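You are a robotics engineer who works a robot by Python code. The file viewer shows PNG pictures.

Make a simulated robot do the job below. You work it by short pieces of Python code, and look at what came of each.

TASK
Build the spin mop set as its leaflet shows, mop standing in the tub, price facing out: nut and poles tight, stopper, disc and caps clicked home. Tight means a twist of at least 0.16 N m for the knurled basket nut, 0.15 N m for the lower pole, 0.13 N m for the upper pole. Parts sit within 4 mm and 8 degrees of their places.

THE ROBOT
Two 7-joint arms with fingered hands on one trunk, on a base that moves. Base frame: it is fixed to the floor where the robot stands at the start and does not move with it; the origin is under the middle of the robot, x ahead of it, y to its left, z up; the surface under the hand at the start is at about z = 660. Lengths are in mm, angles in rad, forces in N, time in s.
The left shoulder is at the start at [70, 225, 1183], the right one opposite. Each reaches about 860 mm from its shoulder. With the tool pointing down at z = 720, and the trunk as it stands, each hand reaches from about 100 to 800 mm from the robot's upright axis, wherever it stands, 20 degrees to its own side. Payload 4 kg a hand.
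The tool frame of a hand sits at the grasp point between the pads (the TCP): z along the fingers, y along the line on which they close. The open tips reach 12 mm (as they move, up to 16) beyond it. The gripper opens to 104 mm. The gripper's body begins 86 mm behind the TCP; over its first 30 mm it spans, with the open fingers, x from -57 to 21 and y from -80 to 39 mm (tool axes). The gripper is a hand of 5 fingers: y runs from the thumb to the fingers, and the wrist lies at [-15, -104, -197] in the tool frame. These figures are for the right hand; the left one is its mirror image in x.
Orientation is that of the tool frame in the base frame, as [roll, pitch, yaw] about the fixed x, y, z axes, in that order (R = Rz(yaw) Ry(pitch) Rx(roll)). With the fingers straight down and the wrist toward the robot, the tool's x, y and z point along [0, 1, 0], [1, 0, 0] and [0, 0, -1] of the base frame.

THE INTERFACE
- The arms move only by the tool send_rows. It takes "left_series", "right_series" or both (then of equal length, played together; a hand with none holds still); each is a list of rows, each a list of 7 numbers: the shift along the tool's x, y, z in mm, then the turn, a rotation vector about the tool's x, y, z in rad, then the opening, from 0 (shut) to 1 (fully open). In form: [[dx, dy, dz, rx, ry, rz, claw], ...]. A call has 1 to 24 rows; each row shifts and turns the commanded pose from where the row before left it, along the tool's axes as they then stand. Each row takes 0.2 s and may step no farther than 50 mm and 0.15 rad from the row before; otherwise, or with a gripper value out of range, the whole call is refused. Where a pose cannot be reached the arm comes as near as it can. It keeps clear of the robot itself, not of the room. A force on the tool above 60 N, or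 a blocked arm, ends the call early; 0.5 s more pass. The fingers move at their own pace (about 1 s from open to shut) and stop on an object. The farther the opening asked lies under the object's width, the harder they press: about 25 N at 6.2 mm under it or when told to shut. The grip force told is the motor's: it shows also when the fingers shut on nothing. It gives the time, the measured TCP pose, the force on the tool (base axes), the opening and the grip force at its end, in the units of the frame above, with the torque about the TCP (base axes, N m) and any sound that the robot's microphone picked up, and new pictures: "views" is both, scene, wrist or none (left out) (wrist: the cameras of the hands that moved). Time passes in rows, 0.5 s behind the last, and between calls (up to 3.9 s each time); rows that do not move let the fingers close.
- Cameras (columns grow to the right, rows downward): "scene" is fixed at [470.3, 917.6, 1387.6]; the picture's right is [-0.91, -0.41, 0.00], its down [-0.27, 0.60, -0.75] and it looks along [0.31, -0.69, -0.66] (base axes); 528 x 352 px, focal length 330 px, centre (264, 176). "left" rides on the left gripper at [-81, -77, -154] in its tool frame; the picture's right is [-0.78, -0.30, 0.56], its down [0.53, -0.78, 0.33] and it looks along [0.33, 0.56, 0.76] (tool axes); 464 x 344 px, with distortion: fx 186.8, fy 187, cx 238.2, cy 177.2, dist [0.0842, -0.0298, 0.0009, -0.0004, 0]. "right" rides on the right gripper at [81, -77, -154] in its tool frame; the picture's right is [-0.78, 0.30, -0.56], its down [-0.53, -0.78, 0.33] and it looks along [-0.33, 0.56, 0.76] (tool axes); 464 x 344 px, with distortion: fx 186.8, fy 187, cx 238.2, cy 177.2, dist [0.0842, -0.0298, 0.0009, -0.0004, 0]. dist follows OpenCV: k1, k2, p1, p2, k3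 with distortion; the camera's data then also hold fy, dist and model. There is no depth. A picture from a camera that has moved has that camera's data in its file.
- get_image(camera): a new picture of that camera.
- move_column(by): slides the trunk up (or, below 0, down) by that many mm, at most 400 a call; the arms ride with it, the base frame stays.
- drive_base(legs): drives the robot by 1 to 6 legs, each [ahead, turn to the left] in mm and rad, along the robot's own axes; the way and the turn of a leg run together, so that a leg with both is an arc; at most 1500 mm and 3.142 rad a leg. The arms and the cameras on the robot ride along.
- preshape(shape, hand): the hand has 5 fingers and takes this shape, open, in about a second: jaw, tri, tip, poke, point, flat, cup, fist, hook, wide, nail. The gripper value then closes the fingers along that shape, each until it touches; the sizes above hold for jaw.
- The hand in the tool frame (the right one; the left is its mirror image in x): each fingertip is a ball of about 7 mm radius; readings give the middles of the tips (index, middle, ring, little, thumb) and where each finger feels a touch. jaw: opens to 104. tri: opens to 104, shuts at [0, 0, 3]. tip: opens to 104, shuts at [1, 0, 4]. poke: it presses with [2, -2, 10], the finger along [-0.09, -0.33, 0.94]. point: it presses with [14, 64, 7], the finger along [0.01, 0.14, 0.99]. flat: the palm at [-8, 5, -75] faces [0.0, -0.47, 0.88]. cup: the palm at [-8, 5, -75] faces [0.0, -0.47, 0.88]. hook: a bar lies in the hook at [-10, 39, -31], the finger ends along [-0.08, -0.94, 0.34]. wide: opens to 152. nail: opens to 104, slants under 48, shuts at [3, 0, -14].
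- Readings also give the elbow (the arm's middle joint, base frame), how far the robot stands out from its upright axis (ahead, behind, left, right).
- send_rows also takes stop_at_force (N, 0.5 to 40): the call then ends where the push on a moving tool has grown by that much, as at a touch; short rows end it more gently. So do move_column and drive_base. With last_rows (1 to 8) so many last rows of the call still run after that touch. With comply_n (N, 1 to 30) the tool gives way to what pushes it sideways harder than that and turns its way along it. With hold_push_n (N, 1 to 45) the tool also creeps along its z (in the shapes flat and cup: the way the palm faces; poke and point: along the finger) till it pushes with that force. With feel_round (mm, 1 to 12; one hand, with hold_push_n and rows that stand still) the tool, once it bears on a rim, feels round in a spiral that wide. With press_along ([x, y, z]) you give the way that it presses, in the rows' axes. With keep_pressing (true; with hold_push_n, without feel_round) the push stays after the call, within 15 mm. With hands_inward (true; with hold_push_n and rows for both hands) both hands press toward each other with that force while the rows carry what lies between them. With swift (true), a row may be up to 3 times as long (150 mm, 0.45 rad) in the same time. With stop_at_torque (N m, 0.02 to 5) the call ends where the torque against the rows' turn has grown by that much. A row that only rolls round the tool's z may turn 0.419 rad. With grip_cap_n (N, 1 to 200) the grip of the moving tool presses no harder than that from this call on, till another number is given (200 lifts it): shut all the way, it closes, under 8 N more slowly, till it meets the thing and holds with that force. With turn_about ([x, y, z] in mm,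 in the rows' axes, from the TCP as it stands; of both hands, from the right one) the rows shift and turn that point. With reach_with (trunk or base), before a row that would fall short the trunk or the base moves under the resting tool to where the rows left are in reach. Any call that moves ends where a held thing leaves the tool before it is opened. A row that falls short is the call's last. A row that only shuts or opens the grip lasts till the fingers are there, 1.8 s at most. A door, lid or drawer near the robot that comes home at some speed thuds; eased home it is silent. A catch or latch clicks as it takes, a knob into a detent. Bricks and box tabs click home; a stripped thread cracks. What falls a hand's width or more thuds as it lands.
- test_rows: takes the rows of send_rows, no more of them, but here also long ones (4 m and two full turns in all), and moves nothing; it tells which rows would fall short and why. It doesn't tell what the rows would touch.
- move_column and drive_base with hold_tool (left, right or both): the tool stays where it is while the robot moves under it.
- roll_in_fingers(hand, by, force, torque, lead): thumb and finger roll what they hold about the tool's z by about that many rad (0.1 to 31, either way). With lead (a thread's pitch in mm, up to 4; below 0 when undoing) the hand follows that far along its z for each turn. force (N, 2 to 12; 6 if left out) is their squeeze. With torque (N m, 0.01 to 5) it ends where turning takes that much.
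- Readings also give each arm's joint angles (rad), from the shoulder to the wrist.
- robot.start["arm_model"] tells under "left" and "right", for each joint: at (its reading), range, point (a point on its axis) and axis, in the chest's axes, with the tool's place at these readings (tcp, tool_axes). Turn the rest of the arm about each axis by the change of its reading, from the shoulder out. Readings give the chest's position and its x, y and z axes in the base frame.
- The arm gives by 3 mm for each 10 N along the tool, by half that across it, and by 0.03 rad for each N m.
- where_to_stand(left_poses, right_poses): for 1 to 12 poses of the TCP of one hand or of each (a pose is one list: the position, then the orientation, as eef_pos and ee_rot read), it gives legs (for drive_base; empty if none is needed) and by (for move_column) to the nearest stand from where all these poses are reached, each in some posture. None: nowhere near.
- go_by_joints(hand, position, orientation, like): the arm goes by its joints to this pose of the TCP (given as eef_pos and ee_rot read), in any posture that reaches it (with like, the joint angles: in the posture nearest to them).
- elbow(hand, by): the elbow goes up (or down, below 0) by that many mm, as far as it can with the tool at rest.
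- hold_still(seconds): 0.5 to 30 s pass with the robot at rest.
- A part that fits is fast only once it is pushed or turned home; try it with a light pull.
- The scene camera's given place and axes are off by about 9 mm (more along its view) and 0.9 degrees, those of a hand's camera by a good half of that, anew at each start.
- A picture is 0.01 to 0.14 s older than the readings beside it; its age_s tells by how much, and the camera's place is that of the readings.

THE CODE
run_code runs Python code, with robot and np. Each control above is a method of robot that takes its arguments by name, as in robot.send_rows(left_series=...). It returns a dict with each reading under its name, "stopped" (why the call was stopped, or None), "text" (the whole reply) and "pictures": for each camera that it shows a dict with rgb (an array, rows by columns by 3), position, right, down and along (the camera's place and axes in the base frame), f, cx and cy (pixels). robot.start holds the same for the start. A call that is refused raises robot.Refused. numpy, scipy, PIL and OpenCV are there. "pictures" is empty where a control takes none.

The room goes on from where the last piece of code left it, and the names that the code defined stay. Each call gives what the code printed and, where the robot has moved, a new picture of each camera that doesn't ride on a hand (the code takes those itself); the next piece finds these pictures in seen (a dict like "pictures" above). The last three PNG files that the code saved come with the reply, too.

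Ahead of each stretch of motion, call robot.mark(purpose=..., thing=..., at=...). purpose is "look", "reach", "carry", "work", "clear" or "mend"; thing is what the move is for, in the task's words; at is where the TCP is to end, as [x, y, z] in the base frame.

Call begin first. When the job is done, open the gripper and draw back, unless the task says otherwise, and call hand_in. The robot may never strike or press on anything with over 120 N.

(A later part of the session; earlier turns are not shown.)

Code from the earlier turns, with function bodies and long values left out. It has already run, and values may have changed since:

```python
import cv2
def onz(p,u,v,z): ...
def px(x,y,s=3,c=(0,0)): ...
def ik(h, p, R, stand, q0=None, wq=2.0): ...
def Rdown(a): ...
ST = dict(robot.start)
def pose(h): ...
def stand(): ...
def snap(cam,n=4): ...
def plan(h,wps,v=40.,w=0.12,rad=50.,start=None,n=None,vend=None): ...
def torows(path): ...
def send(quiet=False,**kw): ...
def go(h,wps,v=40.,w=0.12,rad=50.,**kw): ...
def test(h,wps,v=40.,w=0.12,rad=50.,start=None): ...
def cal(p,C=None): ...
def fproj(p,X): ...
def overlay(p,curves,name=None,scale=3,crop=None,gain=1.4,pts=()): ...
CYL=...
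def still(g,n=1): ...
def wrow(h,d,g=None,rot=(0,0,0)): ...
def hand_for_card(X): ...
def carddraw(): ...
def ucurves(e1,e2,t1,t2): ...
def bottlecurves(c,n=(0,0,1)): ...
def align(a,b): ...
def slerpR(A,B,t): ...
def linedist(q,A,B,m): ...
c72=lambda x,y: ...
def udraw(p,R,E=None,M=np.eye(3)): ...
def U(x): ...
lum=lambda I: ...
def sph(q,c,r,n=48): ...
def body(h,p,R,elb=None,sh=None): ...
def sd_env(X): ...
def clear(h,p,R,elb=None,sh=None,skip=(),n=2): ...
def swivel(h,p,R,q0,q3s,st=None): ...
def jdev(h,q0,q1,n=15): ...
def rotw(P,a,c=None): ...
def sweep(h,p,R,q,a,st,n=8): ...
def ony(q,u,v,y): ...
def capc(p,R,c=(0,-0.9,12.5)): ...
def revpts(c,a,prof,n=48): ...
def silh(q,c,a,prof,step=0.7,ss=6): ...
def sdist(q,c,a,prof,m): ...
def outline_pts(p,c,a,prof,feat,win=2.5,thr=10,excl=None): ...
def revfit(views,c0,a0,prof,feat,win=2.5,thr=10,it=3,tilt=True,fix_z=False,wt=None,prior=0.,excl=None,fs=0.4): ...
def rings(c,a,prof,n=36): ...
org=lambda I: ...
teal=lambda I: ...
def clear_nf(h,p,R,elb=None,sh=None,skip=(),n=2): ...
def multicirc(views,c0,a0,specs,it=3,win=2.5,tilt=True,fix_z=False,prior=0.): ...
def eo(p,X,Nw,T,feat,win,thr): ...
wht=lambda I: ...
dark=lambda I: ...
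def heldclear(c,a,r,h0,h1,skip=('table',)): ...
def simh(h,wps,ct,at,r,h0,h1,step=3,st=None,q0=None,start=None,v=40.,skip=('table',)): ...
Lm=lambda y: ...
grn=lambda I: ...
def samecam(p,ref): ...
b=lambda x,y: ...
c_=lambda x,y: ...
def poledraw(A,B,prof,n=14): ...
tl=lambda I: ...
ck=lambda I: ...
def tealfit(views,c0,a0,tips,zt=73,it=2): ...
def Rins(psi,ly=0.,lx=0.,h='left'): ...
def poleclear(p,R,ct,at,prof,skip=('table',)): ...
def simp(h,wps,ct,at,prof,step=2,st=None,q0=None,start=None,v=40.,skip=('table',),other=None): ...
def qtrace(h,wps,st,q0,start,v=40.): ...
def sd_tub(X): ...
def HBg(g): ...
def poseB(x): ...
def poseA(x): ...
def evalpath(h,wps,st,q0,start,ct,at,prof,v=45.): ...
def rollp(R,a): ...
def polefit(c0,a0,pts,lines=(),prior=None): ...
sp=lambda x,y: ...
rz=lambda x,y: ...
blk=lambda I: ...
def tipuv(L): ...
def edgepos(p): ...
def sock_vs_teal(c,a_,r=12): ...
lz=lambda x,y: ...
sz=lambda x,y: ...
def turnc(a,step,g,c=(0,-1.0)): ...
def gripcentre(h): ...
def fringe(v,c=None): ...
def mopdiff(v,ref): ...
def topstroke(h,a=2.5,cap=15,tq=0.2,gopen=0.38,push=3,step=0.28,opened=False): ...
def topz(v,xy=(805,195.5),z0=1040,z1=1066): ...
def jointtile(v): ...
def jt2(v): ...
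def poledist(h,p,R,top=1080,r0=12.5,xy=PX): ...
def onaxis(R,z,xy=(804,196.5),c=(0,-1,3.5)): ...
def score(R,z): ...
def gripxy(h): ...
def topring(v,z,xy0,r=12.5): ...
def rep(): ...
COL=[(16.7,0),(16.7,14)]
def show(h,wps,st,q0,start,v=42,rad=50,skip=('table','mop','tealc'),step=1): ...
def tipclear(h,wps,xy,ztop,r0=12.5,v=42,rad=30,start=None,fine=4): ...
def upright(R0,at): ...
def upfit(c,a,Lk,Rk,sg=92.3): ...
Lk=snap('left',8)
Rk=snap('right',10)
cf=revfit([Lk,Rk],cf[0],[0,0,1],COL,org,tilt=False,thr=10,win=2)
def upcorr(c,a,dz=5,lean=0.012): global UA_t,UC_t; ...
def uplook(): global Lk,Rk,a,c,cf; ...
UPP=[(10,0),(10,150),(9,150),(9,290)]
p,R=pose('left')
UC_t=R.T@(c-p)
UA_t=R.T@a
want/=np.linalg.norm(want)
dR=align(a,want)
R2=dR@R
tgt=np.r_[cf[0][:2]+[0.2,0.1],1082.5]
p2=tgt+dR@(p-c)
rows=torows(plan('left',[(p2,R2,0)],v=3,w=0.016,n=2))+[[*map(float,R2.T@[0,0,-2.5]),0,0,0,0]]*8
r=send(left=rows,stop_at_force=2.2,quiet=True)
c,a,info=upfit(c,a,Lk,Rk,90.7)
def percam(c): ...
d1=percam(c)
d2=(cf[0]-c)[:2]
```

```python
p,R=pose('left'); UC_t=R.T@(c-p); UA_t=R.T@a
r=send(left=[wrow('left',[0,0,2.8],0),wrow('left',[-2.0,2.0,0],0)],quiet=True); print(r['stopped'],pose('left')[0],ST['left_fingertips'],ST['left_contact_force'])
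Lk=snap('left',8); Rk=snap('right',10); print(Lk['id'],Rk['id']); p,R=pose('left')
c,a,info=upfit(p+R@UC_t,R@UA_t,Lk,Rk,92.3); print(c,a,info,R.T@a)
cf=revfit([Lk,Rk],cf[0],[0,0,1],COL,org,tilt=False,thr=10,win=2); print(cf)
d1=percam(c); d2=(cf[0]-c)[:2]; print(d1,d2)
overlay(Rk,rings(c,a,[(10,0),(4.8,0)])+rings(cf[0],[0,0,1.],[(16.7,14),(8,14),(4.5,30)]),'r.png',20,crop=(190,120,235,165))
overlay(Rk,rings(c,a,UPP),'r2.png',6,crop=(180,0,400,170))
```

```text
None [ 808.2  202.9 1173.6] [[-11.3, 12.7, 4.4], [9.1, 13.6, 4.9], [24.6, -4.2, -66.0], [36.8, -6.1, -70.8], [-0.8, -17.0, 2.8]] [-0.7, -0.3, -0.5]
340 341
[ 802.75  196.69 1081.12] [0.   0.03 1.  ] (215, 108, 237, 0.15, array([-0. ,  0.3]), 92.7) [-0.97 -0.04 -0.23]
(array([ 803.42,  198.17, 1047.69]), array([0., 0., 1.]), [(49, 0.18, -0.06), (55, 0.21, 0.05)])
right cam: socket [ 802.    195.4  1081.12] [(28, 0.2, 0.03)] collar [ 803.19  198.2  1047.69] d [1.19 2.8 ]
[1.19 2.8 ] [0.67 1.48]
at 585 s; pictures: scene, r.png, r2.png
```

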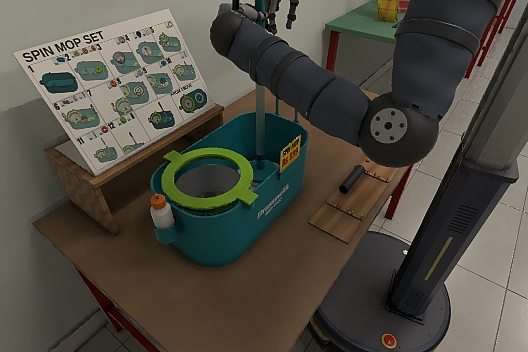

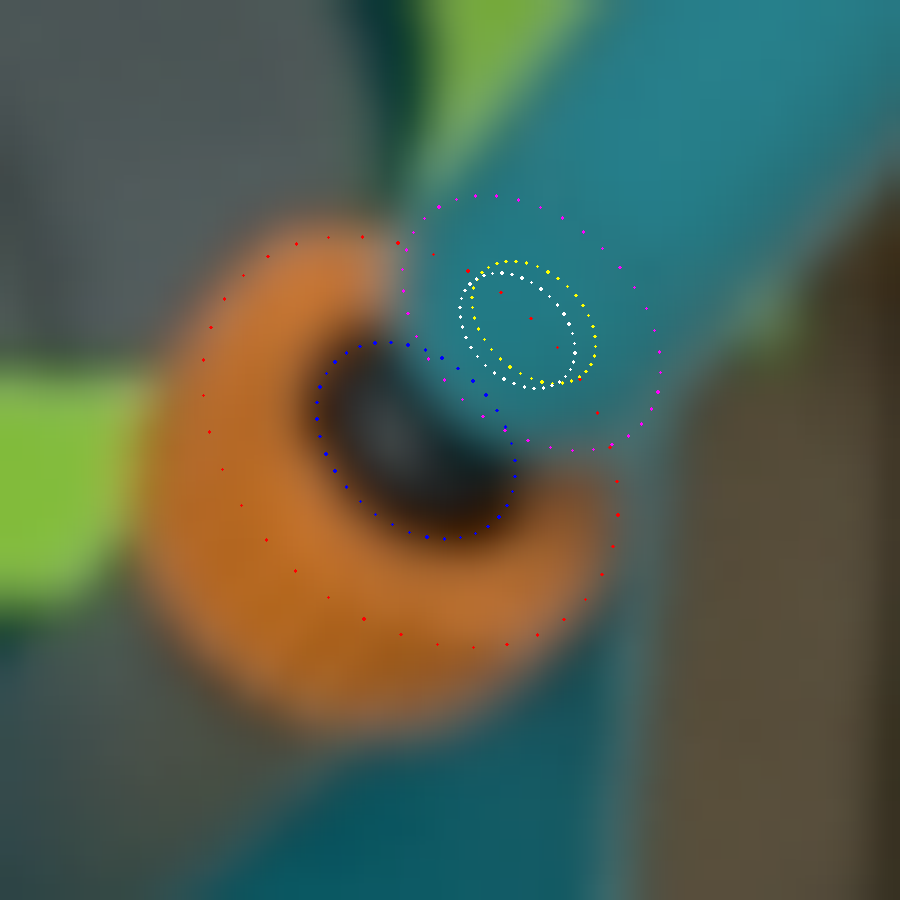

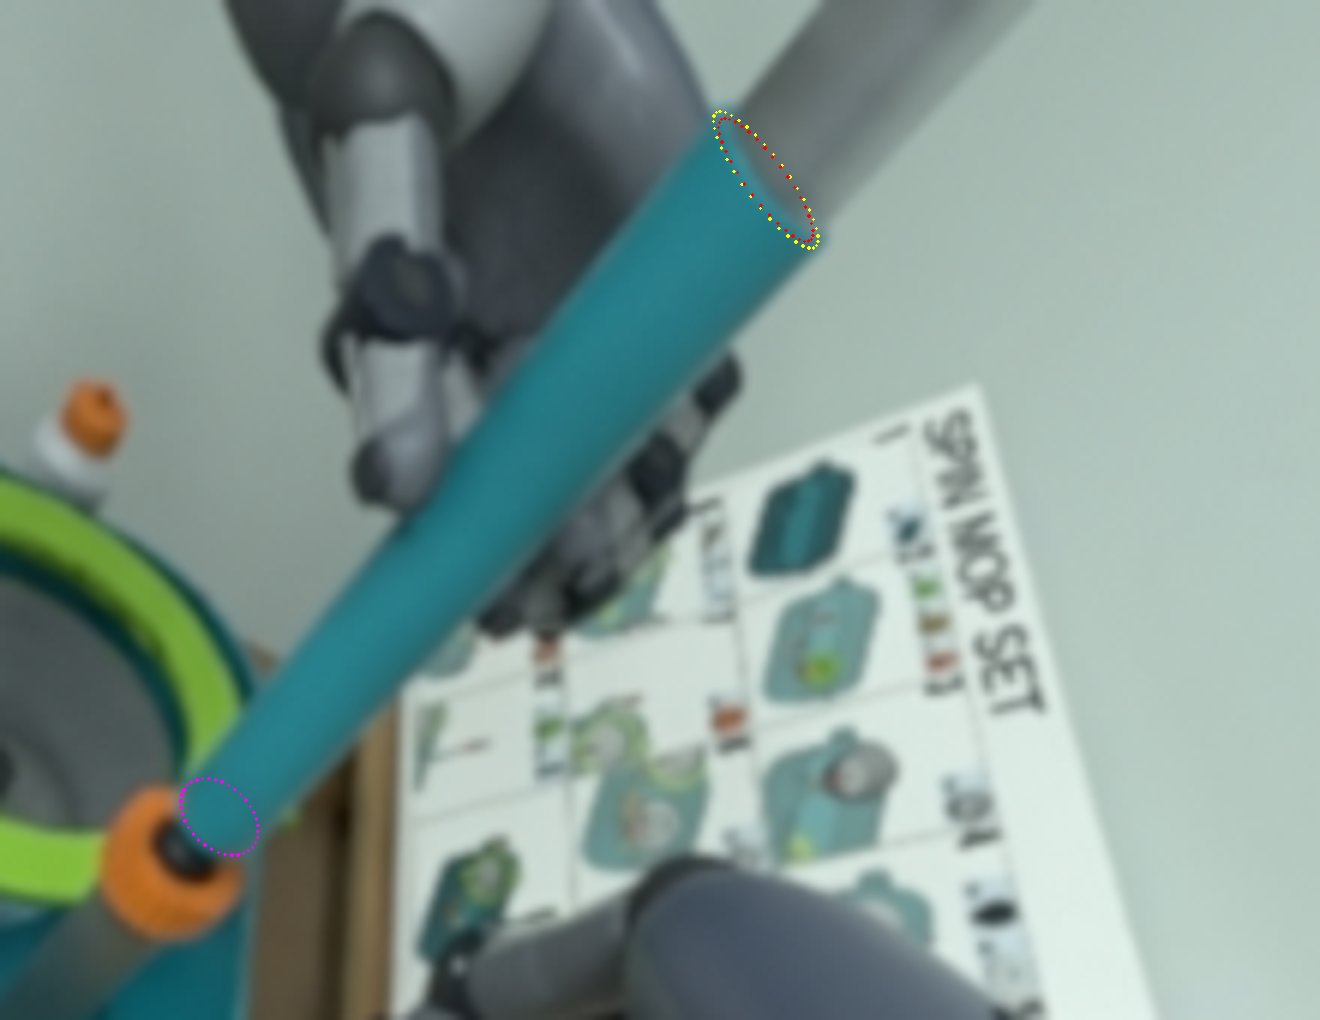

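```python
p,R=pose('left'); UC_t=R.T@(c-p); UA_t=R.T@a
ST.pop('heard',None)
r=send(left=[wrow('left',[0.2,1.6,-0.5],0)]+[wrow('left',[0,0,-2.2],0)]*8,stop_at_force=2.4,quiet=True); print(r['stopped'],r.get('heard'),pose('left')[0],ST['left_fingertips'],ST['left_contact_force'])
Lk=snap('left',8); Rk=snap('right',10); print(Lk['id'],Rk['id']); p,R=pose('left')
c,a,info=upfit(p+R@UC_t,R@UA_t,Lk,Rk,91.5); print(c,a,info,R.T@a)
overlay(Rk,rings(c,a,[(10,0),(4.8,0)])+rings(cf[0],[0,0,1.],[(16.7,14),(8,14),(4.5,30)]),'r.png',20,crop=(190,120,235,165))
overlay(Rk,rings(c,a,UPP),'r2.png',6,crop=(180,0,400,170))
```

```text
stopped in row 9 (left hand): the force on the tool changed by as much as was asked; the commanded pose now lies on the row's line, as far along as the tool got None [ 808.7  205.3 1161.1] [[-10.4, 12.0, 3.0], [9.1, 13.6, 4.9], [24.6, -4.2, -66.0], [36.8, -6.1, -70.8], [-0.8, -17.0, 2.8]] [-0.3, -0.6, -0.6]
342 343
[ 805.35  200.06 1069.47] [-0.01  0.    1.  ] (192, 103, 257, 0.16, array([-0.1,  0.3]), 91.6) [-0.98 -0.05 -0.2 ]
at 587 s; pictures: scene, r.png, r2.png
```

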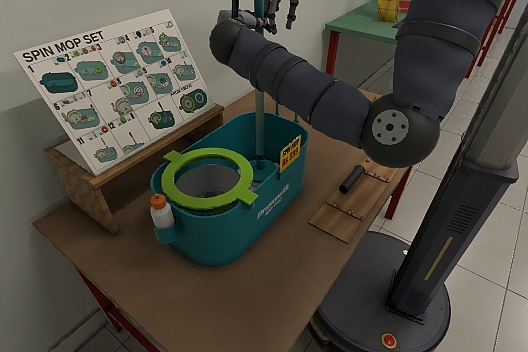

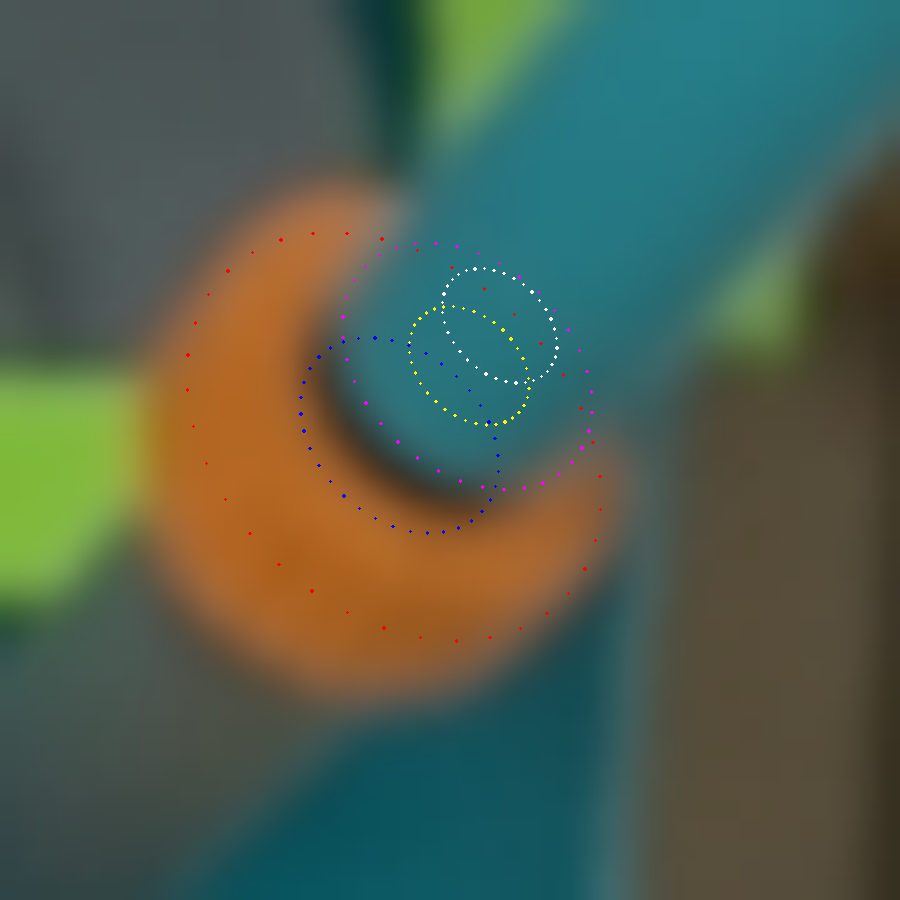

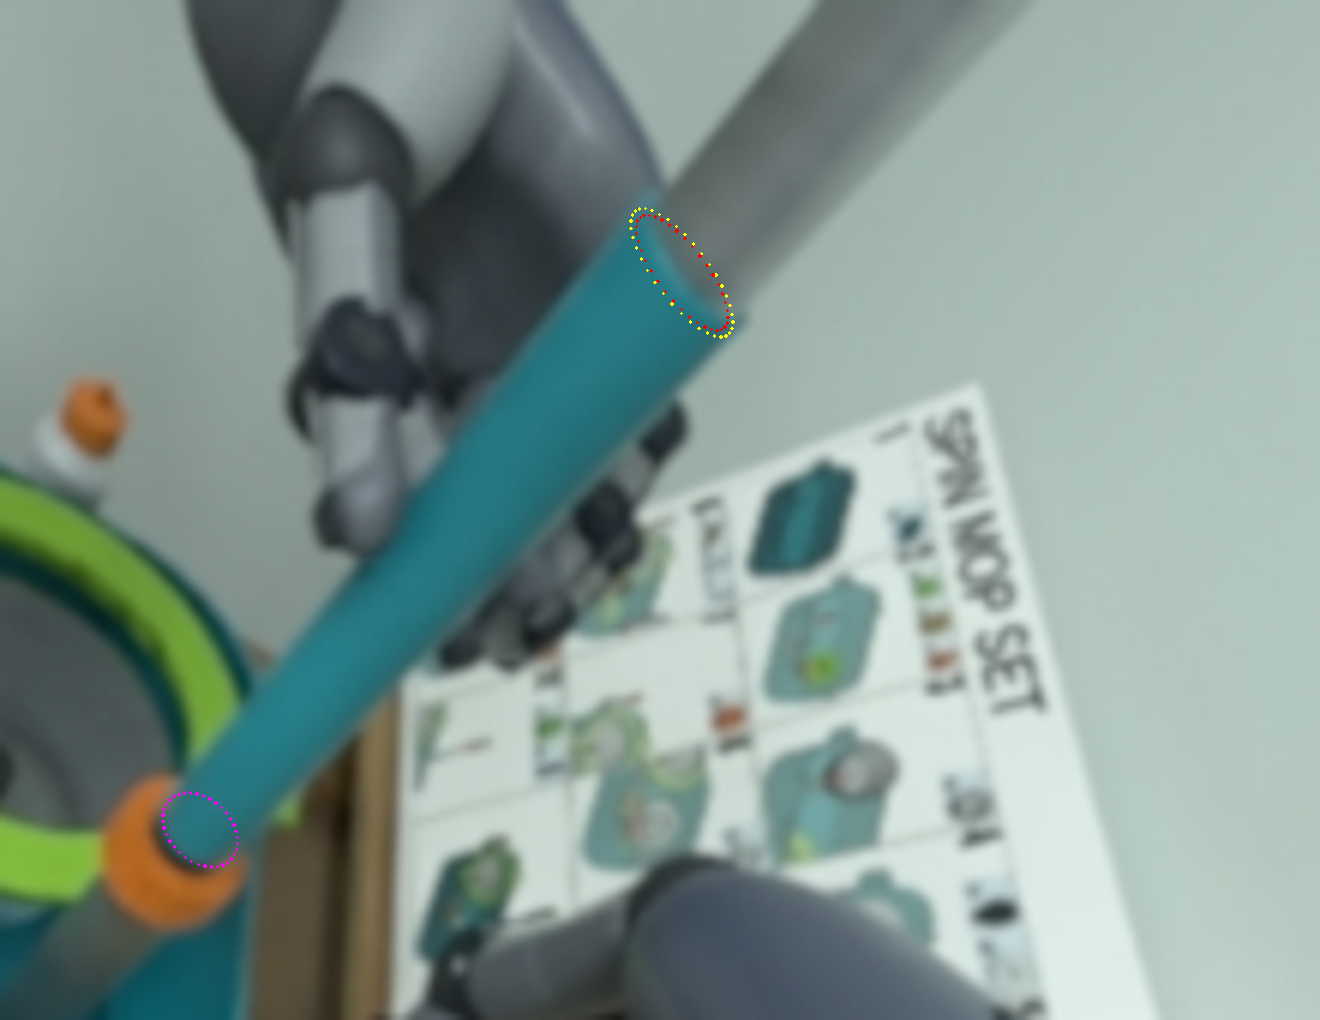

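```python
st=stand(); pr,Rr_=pose('right'); TOPU=c+290*a; print(TOPU)
CYL['pole']=(np.array([804.3,198,0.]),11,1360)
RT_=Rdown(2.55); pT=np.r_[803.5,197.5,1349]-RT_@[0,-1,0]
wr=[([803,88,1260],Rdown(1.5),0.36),([804,115,1392],Rdown(2.05),0.36),(pT+[0,-5,46],Rdown(2.5),0.36),(pT+[0,0,30],RT_,0.36)]
q=show('right',wr+[(pT,RT_)],st,ST['right_joint angles'],None,rad=30,step=2); print(tipclear('right',wr,(804,198),1360,9))
test('right',wr+[(pT,RT_)],v=42,rad=30)
for y in np.arange(2.55,-0.3,-0.3):
    q,e,pts=ik('right',pT,Rdown(y),st,q); print(round(y,2),q,round(e,1),pts[3].round(0))
```

```text
[ 803.07  201.3  1359.45]
[ 801.   84. 1116.] e=0.0 [ 0.79  0.63 -1.06  2.04  0.94 -1.18  0.11] [(45, 'fing', 'pole')]
[ 801.   85. 1167.] e=0.0 [ 0.9   0.62 -1.02  2.04  1.15 -1.25 -0.03] [(39, 'fing', 'pole')]
[ 803.   88. 1242.] e=0.0 [ 1.06  0.56 -0.94  1.97  1.44 -1.4  -0.24] [(32, 'fing', 'pole')]
[ 803.   97. 1303.] e=0.0 [ 1.2   0.47 -0.89  1.84  1.64 -1.55 -0.42] [(23, 'fing', 'pole')]
[ 804.  108. 1359.] e=0.0 [ 1.33  0.35 -0.86  1.67  1.8  -1.69 -0.59] [(31, 'fing', 'pole')]
[ 804.  132. 1393.] e=0.0 [ 1.43  0.21 -0.86  1.49  1.89 -1.81 -0.77] [(54, 'fing', 'pole')]
[ 803.  172. 1394.] e=0.0 [ 1.48  0.05 -0.89  1.3   1.91 -1.89 -0.97] [(56, 'fing', 'pole')]
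[ 803.  198. 1360.] e=0.0 [ 1.45 -0.04 -0.94  1.21  1.88 -1.93 -1.16] [(33, 'fing', 'pole')]
[ 803.  198. 1349.] e=0.0 [ 1.43 -0.03 -0.95  1.22  1.87 -1.91 -1.17] [(25, 'fing', 'pole')]
13.3
every row is in reach
right fingertips at the last pose, as now bent (base frame): [[775.0, 205.0, 1346.0], [785.0, 220.0, 1346.0], [821.0, 215.0, 1405.0], [828.0, 224.0, 1412.0], [824.0, 183.0, 1347.0]]
2.55 [ 1.43 -0.03 -0.95  1.22  1.87 -1.91 -1.17] 0.0 [ 754.  -81. 1401.]
2.25 [ 1.39  0.05 -0.94  1.38  1.8  -1.76 -0.88] 0.0 [ 753. -109. 1388.]
1.95 [ 1.36  0.12 -0.93  1.53  1.7  -1.64 -0.58] 0.0 [ 750. -133. 1379.]
1.65 [ 1.34  0.18 -0.94  1.67  1.55 -1.55 -0.26] 0.0 [ 747. -152. 1375.]
1.35 [ 1.34  0.21 -0.96  1.79  1.39 -1.52  0.09] 0.0 [ 745. -161. 1375.]
1.05 [ 1.36  0.21 -0.98  1.89  1.21 -1.57  0.44] 0.0 [ 746. -161. 1378.]
0.75 [ 1.38  0.18 -1.02  1.94  1.06 -1.68  0.77] 0.0 [ 749. -150. 1386.]
0.45 [ 1.41  0.11 -1.07  1.95  0.95 -1.84  1.08] 0.0 [ 753. -129. 1395.]
0.15 [ 1.47  0.05 -1.13  1.92  0.91 -1.99  1.38] 0.0 [ 756. -108. 1413.]
-0.15 [ 1.67  0.03 -1.32  1.84  1.09 -1.99  1.77] 0.0 [ 754.  -98. 1476.]
at 587 s; pictures: scene
```

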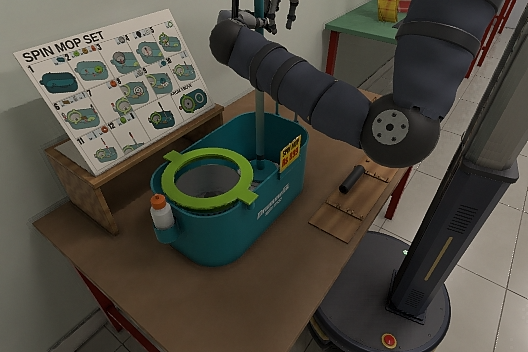

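```python
robot.mark(purpose='reach',thing='upper pole',at=[float(v) for v in pT])
rr_=torows(plan('right',wr,v=42,rad=30)); rl=[wrow('left',[-0.4,-1.0,-0.3],0)]*2+still(0,len(rr_)-2)
r=send(left=rl,right=rr_,quiet=True); print(r['stopped'],r.get('heard'),'out of reach' in r['text'],pose('right')[0],ST['right_joint angles'],ST['left_contact_force'],stand())
Lk=snap('left',8); Rk=snap('right',10); S=snap('scene',6); print(Lk['id'],Rk['id'],S['id'])
cs=[np.vstack(rings(c+[-0.8,-2,0],a,UPP,24))]
overlay(Lk,cs,'l.png',2,gain=1.3); overlay(Rk,cs,'r.png',6,crop=(120,140,300,300))
```

```text
None None False [ 801.3  199.3 1381.1] [1.614, 0.021, -1.164, 1.185, 2.108, -1.796, -1.213] [0.7, -0.4, 3.5] (359.1, 122.9, np.float64(-0.01860157495023858), 1437.9)
344 345 346
at 591 s; pictures: scene, l.png, r.png
```

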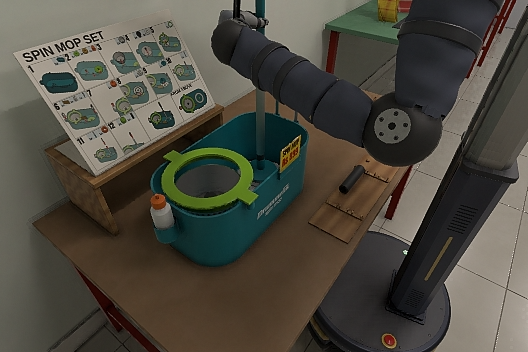

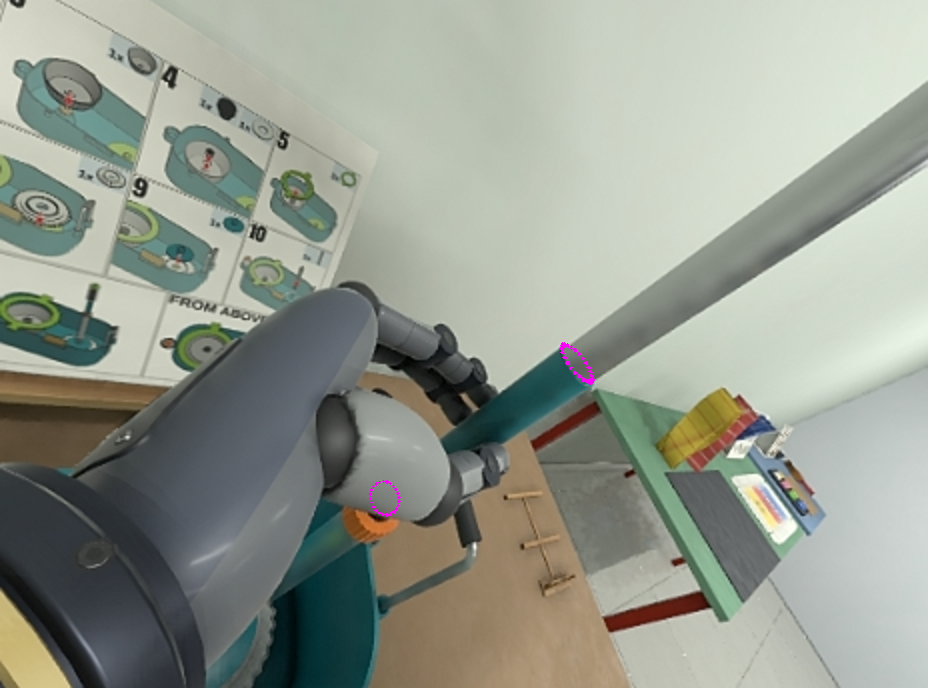

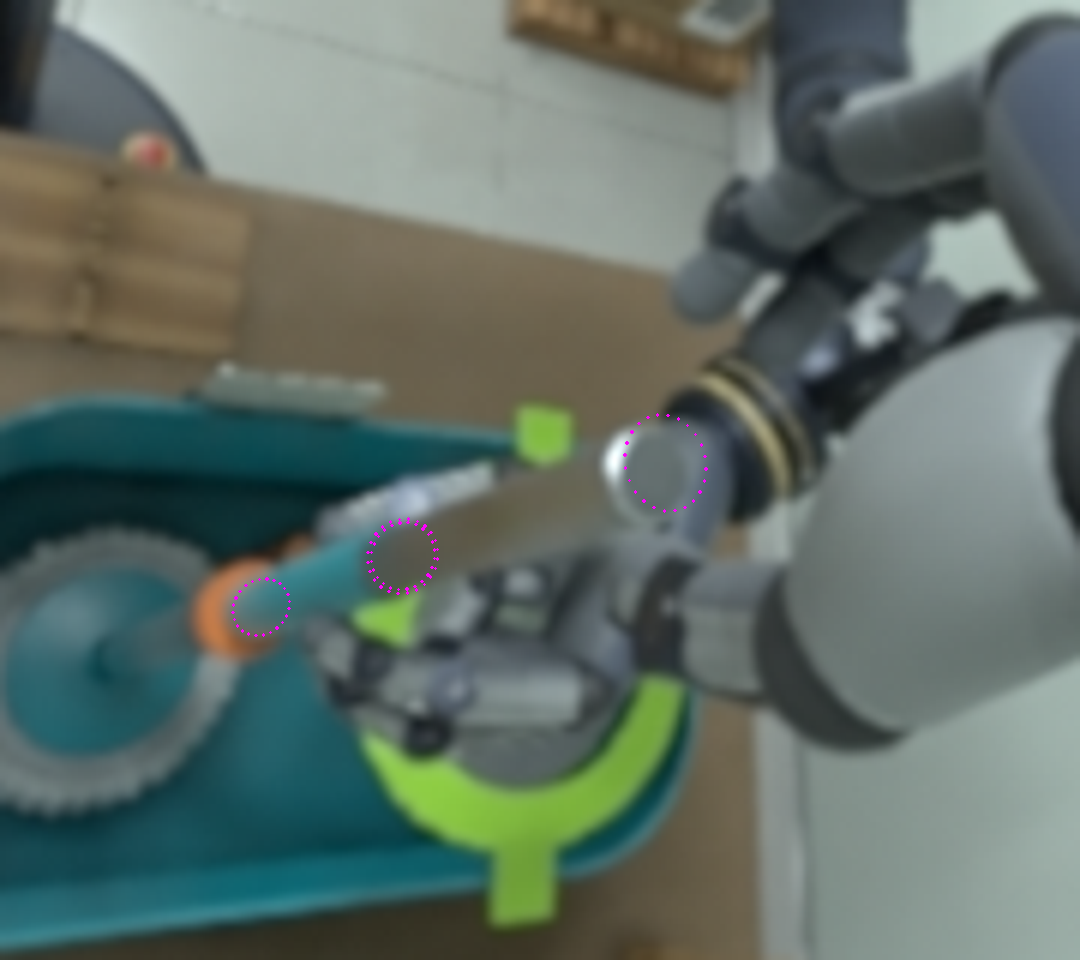

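```python
qL,qR=cal(Lk),cal(Rk); tlf=lambda I:(I[...,1]+I[...,2])/2-I[...,0]
c0=c+[-0.8,-2,0]
cs_,as_,inf=revfit([Lk],c0,a,[(9,160),(9,262)],lambda I:-lum(I),win=3,thr=12,prior=2,excl={Lk['id']:lambda m:(np.linalg.norm(m-fproj(qL,c0+160*a)[0],axis=1)<16)|(m[:,0]>455)}); print(cs_,as_,inf)
uvs=fproj(qL,np.array([cs_+as_*s for s in (160,210,255)]))
ct=revfit([Rk],[804,198,1048],[0,0,1],COL,org,tilt=False,fix_z=True,thr=10,win=3); print('collar R',ct[::2])
for L_ in (284,286,288,290):
    pts=[(qR,px(648,473,6,(120,140)),L_),(qL,px(577,364,2),150),(qR,px(400,558,6,(120,140)),150)]
    cc,aa,res=polefit(c0,a,pts,[(qL,m) for m in uvs]+[(qR,px(262,607,6,(120,140)))]); print(L_,cc,aa,cc+L_*aa,res)
print([onz(qR,*px(648,473,6,(120,140)),z) for z in (1354,1357,1360)])
```

```text
[ 804.94  189.96 1072.01] [-0.01  0.04  1.  ] [(295, 0.05, -0.0)]
collar R (array([ 803.57,  196.31, 1048.  ]), [(33, 0.35, 0.35)])
284 [ 804.19  196.44 1068.86] [-0.01  0.01  1.  ] [ 802.04  198.69 1352.84] [-0.4 -0.9  0.2  0.2 -0.2 -0.4  0.4  0.4  0.3  0.3]
286 [ 803.92  197.8  1068.85] [-0.01 -0.    1.  ] [ 802.29  197.46 1354.84] [-0.4 -0.9  0.2  0.2 -0.2 -0.4  0.5  0.4  0.2  0.3]
288 [ 803.66  199.12 1068.85] [-0.   -0.01  1.  ] [ 802.54  196.24 1356.84] [-0.4 -0.8  0.2  0.2 -0.2 -0.4  0.5  0.4  0.2  0.4]
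290 [ 803.41  200.4  1068.87] [-0.   -0.02  1.  ] [ 802.79  195.02 1358.82] [-0.3 -0.8  0.2  0.2 -0.2 -0.4  0.5  0.4  0.2  0.4]
[array([ 803.25,  198.29, 1354.  ]), array([ 803.53,  196.41, 1357.  ]), array([ 803.8 ,  194.53, 1360.  ])]
at 591 s; pictures: none, as the robot has not moved
```

```python
pT=np.r_[803.4,197.4,1346]-RT_@[-0.5,-0.8,0]; UPP=[(10,0),(10,150),(9,150),(9,286)]
r=go('right',[(pT,RT_,0.34)],v=14,quiet=True)
r=send(right=still(0.0,3),grip_cap_n=13,quiet=True)
c_,rr=gripcentre('right'); p,R=pose('right'); print(r['stopped'],p,c_,rr,(p+R@np.r_[c_,0]),ST['right_grasp_force'],ST['right_mean force'],ST['left_mean force'],ST['right_touch'],gripxy('right')[2])
if 11<rr<17 and abs(c_[0])<4:
    r=send(left=[wrow('left',[0,0,0.6],0.2),wrow('left',[0,0,0],0.30)]+still(0.30,1),quiet=True); print(r['stopped'],r.get('heard'),ST['left_contact_force'],ST['right_contact_force'],ST['left_fingertips'])
Lk=snap('left',8); Rk=snap('right',8); print(Lk['id'],Rk['id'])
overlay(Lk,[],'l.png',2,gain=1.3); overlay(Rk,[],'r.png',6,crop=(120,140,300,300))
```

```text
None [ 802.   196.6 1345.6] [-3.34 -2.05] 14.372340364500968 [ 805.57  198.22 1345.6 ] 9.0 [-0.37, -0.14, 0.14] [0.81, -0.44, 3.85] [[3.1, 3.7, 3.5], [-6.7, 7.2, 4.3], None, None, [-1.7, -9.4, 3.6]] [-157.  123.  -46.]
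None None [-0.4, -0.5, -0.1] [-0.7, 0.2, 1.1] [[-9.3, 23.3, 5.9], [9.0, 22.3, 3.7], [25.0, -6.8, -55.5], [36.1, -7.8, -61.8], [0.5, -23.9, 2.8]]
347 348
at 596 s; pictures: scene, l.png, r.png
```

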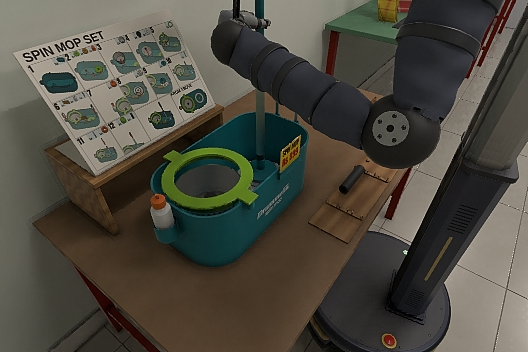

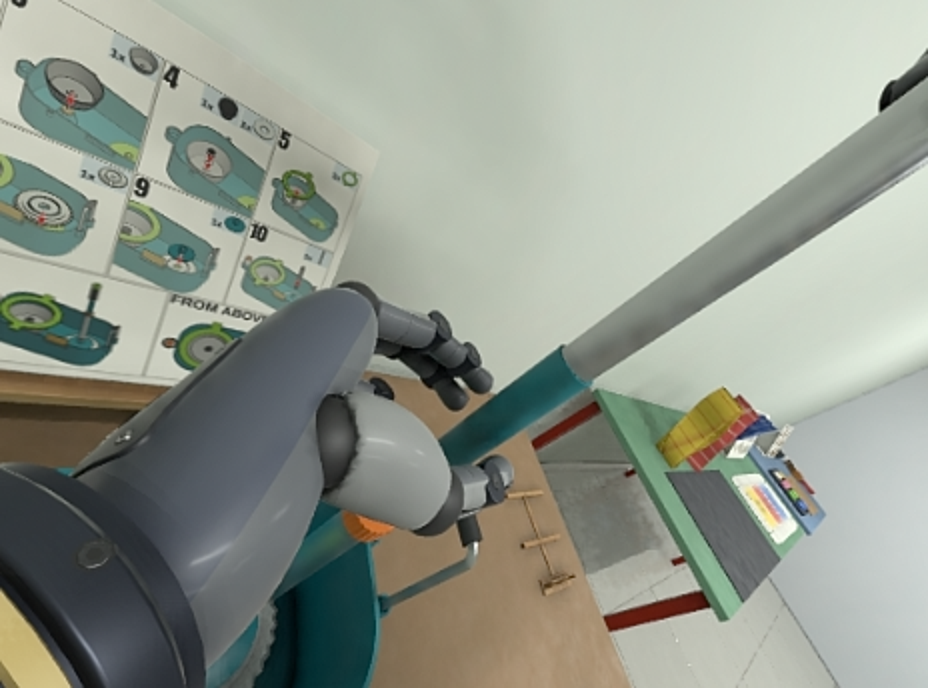

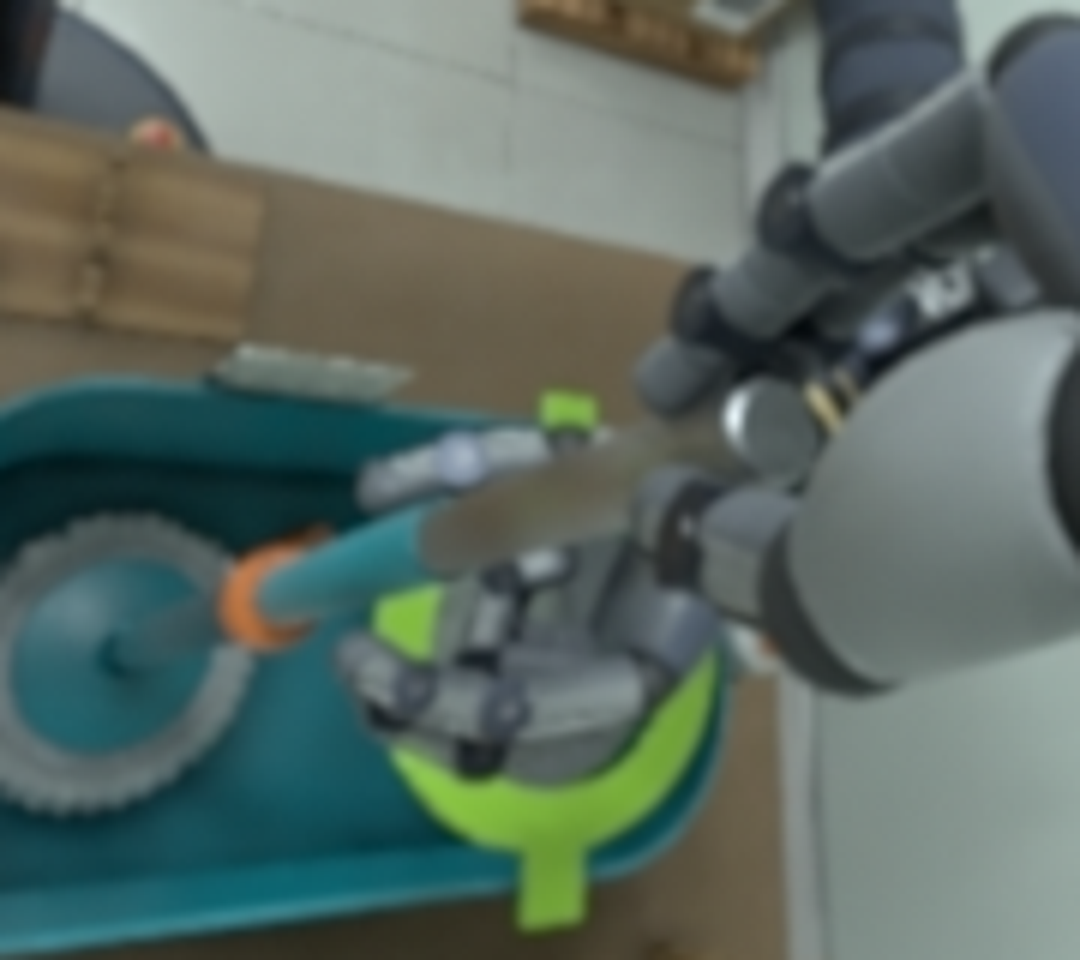

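```python
LREF=Lk
def transz(v,xy=(804,197.5)):
    q=cal(samecam(v,LREF)); z=np.arange(1203,1228,0.1); d=q['position'][:2]-xy; d/=np.linalg.norm(d); t=np.array([-d[1],d[0]]); I=0
    for k in (-3,0,3):
        X=np.c_[np.tile(np.array(xy)+k*t+9.5*d,(len(z),1)),z]; uv=fproj(q,X).astype(np.float32); F=cv2.remap(np.asarray(v['rgb'],np.float32),uv[None,:,0],uv[None,:,1],cv2.INTER_CUBIC)[0]; I=I+(F[:,1]+F[:,2])/2-F[:,0]
    hi=np.median(I[:40]); lo=np.median(I[-30:]); m=(hi+lo)/2; k=np.where(I>m)[0].max(); return round(float(z[k]+0.1*(I[k]-m)/(I[k]-I[k+1])),2)
print(transz(Lk))
robot.mark(purpose='work',thing='upper pole',at=[805.,197.,1340.])
c_,rr=gripcentre('right'); ST.pop('heard',None)
r=send(right=turnc(2.35,0.22,0.0,c_),hold_push_n=3,stop_at_torque=0.15,quiet=True); p,R=pose('right')
print(r['stopped'],r.get('heard'),'out of reach' in r['text'],p,'yaw %.2f'%np.arctan2(R[1,1],R[0,1]),ST['right_contact_force'],ST['right_wrist_torque'],ST['right_grasp_force'],ST['right_joint angles'])
c_,rr=gripcentre('right'); print(c_,rr,p+R@np.r_[c_,0],gripxy('right')[2])
Lk=snap('left',8); Rk=snap('right',8); print(Lk['id'],Rk['id'],transz(Lk))
overlay(Lk,[],'l.png',2,gain=1.3); overlay(Rk,[],'r.png',6,crop=(120,140,300,300))
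```

```text
1218.89
None None False [ 808.3  203.3 1344.6] yaw 0.20 [0.6, 0.3, 2.6] [-0.05, 0.04, 0.03] 13.5 [1.827, 0.159, -1.471, 1.904, 1.206, -1.588, 1.525]
[-3.02 -1.28] 13.344632574041983 [ 807.65  200.09 1344.58] [ 68. -17. 177.]
349 350 1219.22
at 599 s; pictures: scene, l.png, r.png
```

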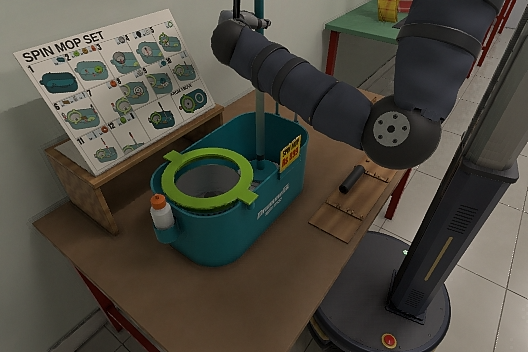

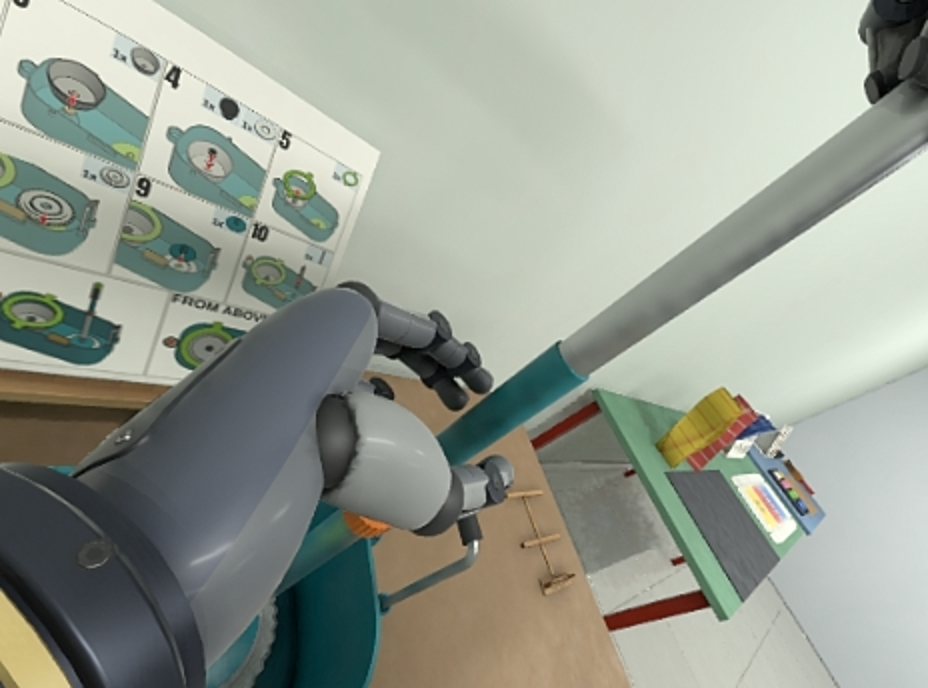

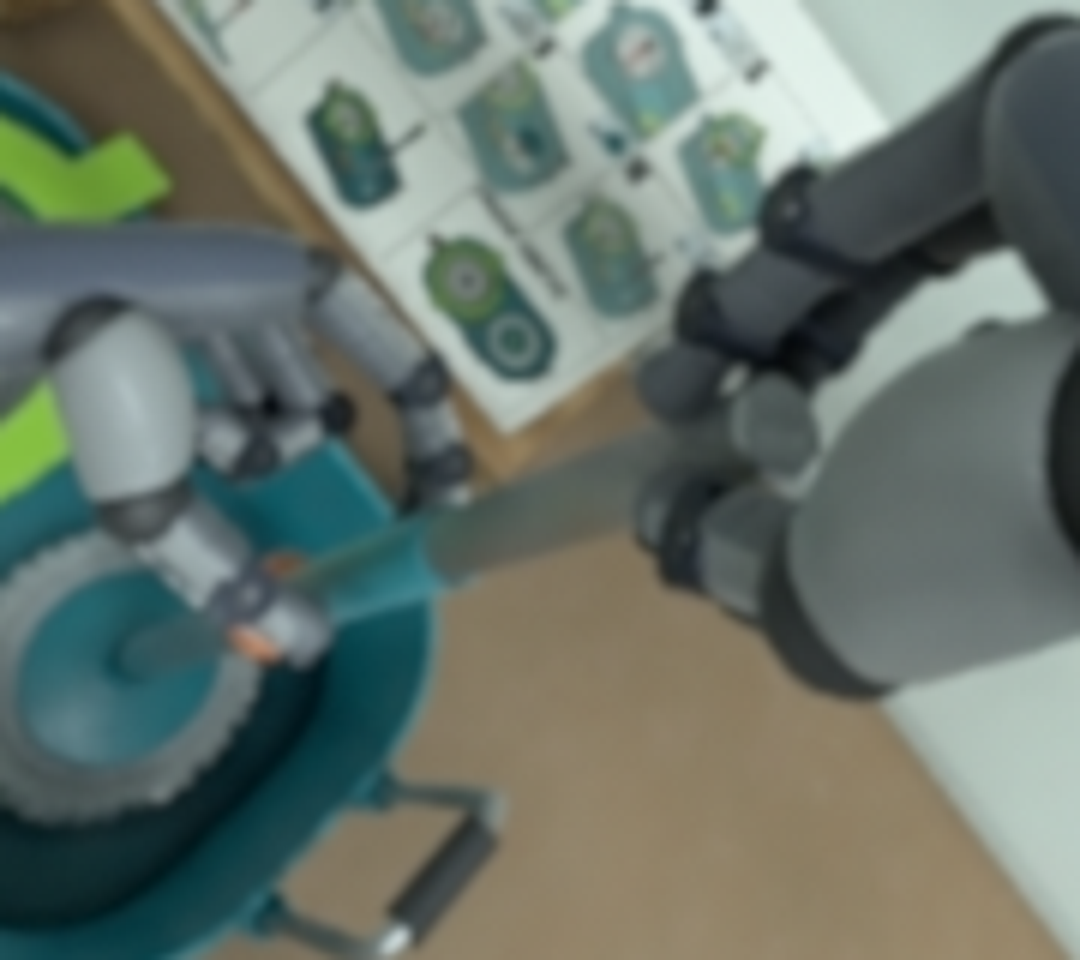

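```python
prev=Lk
r=send(right=[[0,0,-1.2,0,0,0,0.18],[-1.5,0,0,0,0,0,0.30]],quiet=True); print(r['stopped'],r.get('heard'),ST['right_contact_force'],ST['left_contact_force'])
Lk=snap('left',8); Rk=snap('right',8); print(Lk['id'],Rk['id'],transz(Lk))
overlay(Lk,[],'l.png',2,gain=1.3); overlay(Rk,[],'r.png',6,crop=(120,140,300,300))
```

```text
None None [-0.3, 0.2, -0.3] [0.3, -0.8, 0.4]
351 352 1218.84
at 600 s; pictures: scene, l.png, r.png
```

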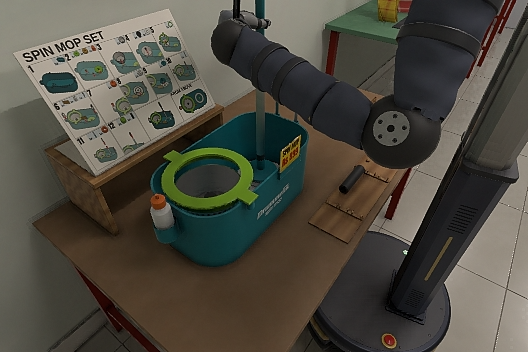

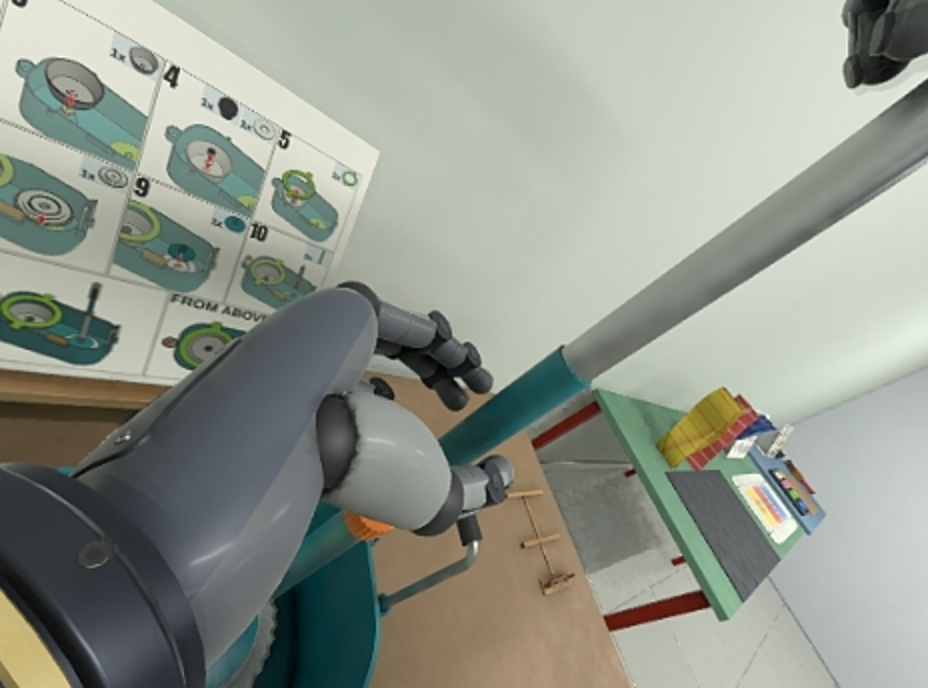

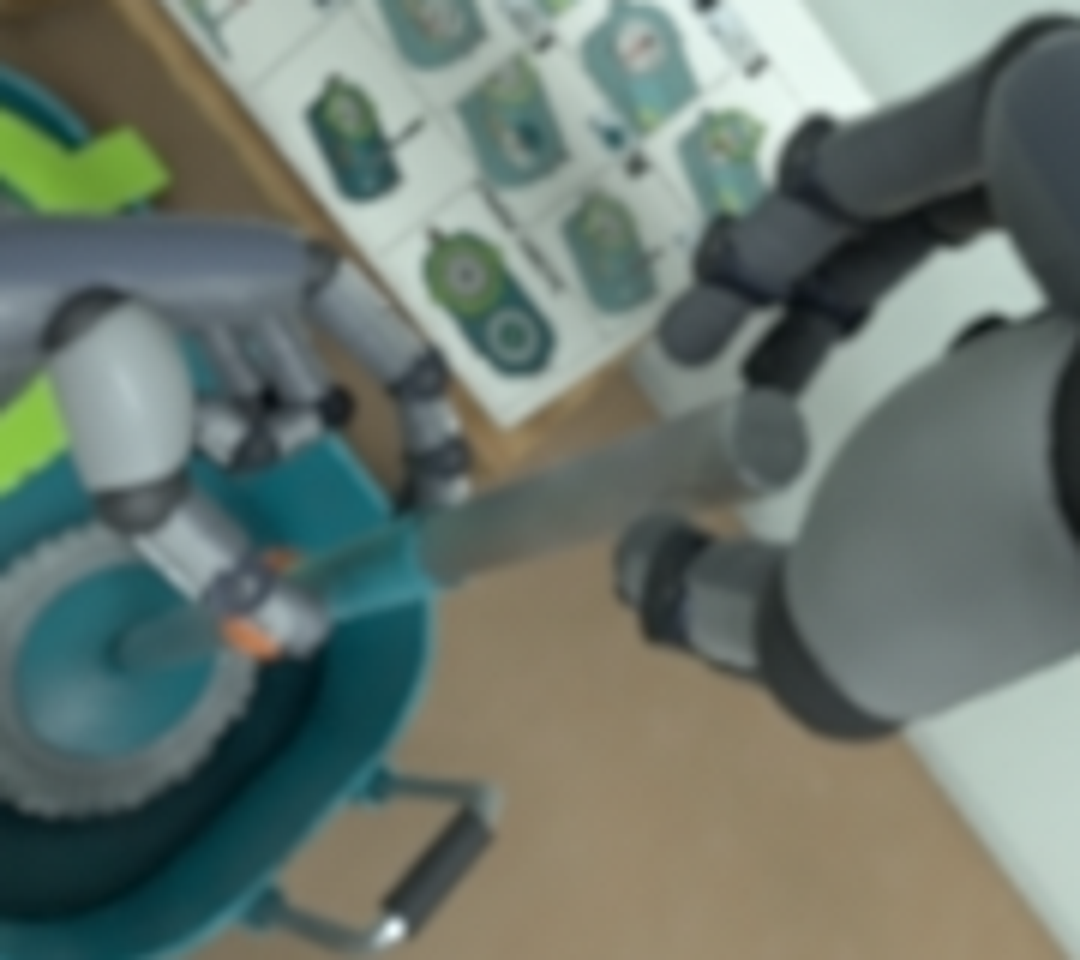

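```python
X=onz(cal(Rk),*px(768,440,6,(120,140)),1354.5); print(X,Rk['Rt'].T@(X-Rk['tcp']))
AX=np.array([805.6,197.6]); C0=np.array([-1.5,-1.2])
def upstroke(a=2.35,cap=13,tq=0.15,g=0.30,push=3,step=0.25,opened=False,look=True):
    global Lk,r
    p,R=pose('right'); d=(R.T@np.r_[AX-(p+R@np.r_[C0,0])[:2],0])[:2]*0.8
    pre=([] if opened else [[0,0,-1.0,0,0,0,0.18]])+[[float(d[0]),float(d[1]),0,0,0,0,g]]
    yaw=np.arctan2(R[1,1],R[0,1]); back=0.2+a-yaw
    ra=send(right=pre+turnc(-back,0.38,g,C0)+[[0,0,0,0,0,0,0.0]],grip_cap_n=cap,quiet=True)
    c_,rr=gripcentre('right'); p,R=pose('right')
    print(' grip',ra['stopped'],ra.get('heard'),'z %.1f'%p[2],'c',c_.round(1),'r %.1f'%rr,'gf',ST['right_grasp_force'],'axis',(p+R@np.r_[c_,0])[:2].round(1),'F',ST['right_contact_force'])
    if ra['stopped'] or 'out of reach' in ra['text'] or not 11<rr<17 or abs(c_[0])>5: print(ra['text'][-300:]); r=ra; return False
    cc=0.5*(c_+C0)
    r=send(right=turnc(a,step,0.0,cc),hold_push_n=push,stop_at_torque=tq,quiet=True); p,R=pose('right'); c_,rr=gripcentre('right')
    Lk=snap('left',6)
    print(' turn',r['stopped'],r.get('heard'),'z %.1f'%p[2],'yaw %.2f'%np.arctan2(R[1,1],R[0,1]),'axis',(p+R@np.r_[c_,0])[:2].round(1),'F',ST['right_contact_force'],'T',ST['right_wrist_torque'],'gf',ST['right_grasp_force'],'| edge',Lk['id'],transz(Lk))
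    if 'out of reach' in r['text']: print(r['text'][-300:]); return False
    return not r['stopped'] and not r.get('heard')
ok=upstroke(opened=True)
if ok: ok=upstroke()
overlay(Lk,[],'l.png',2,gain=1.3)
```

```text
[ 807.3   195.25 1354.5 ] [-6.43 -0.51 -9.93]
 grip None None z 1344.2 c [-0.7 -1.4] r 16.2 gf 1.4 axis [807. 196.] F [-0.5, -0.3, 0.9]
 turn None None z 1342.0 yaw 0.20 axis [805.9 195.5] F [0.1, -0.1, 3.0] T [-0.02, 0.03, 0.03] gf 13.2 | edge 353 1219.31
 grip None None z 1342.2 c [-0.9 -0.6] r 14.0 gf 13.0 axis [806.3 198.1] F [-0.5, -0.1, 0.1]
 turn None None z 1341.3 yaw 0.21 axis [805.7 196.8] F [0.4, -0.2, 2.3] T [0.0, -0.02, 0.02] gf 12.8 | edge 354 1218.27
at 613 s; pictures: scene, l.png
```

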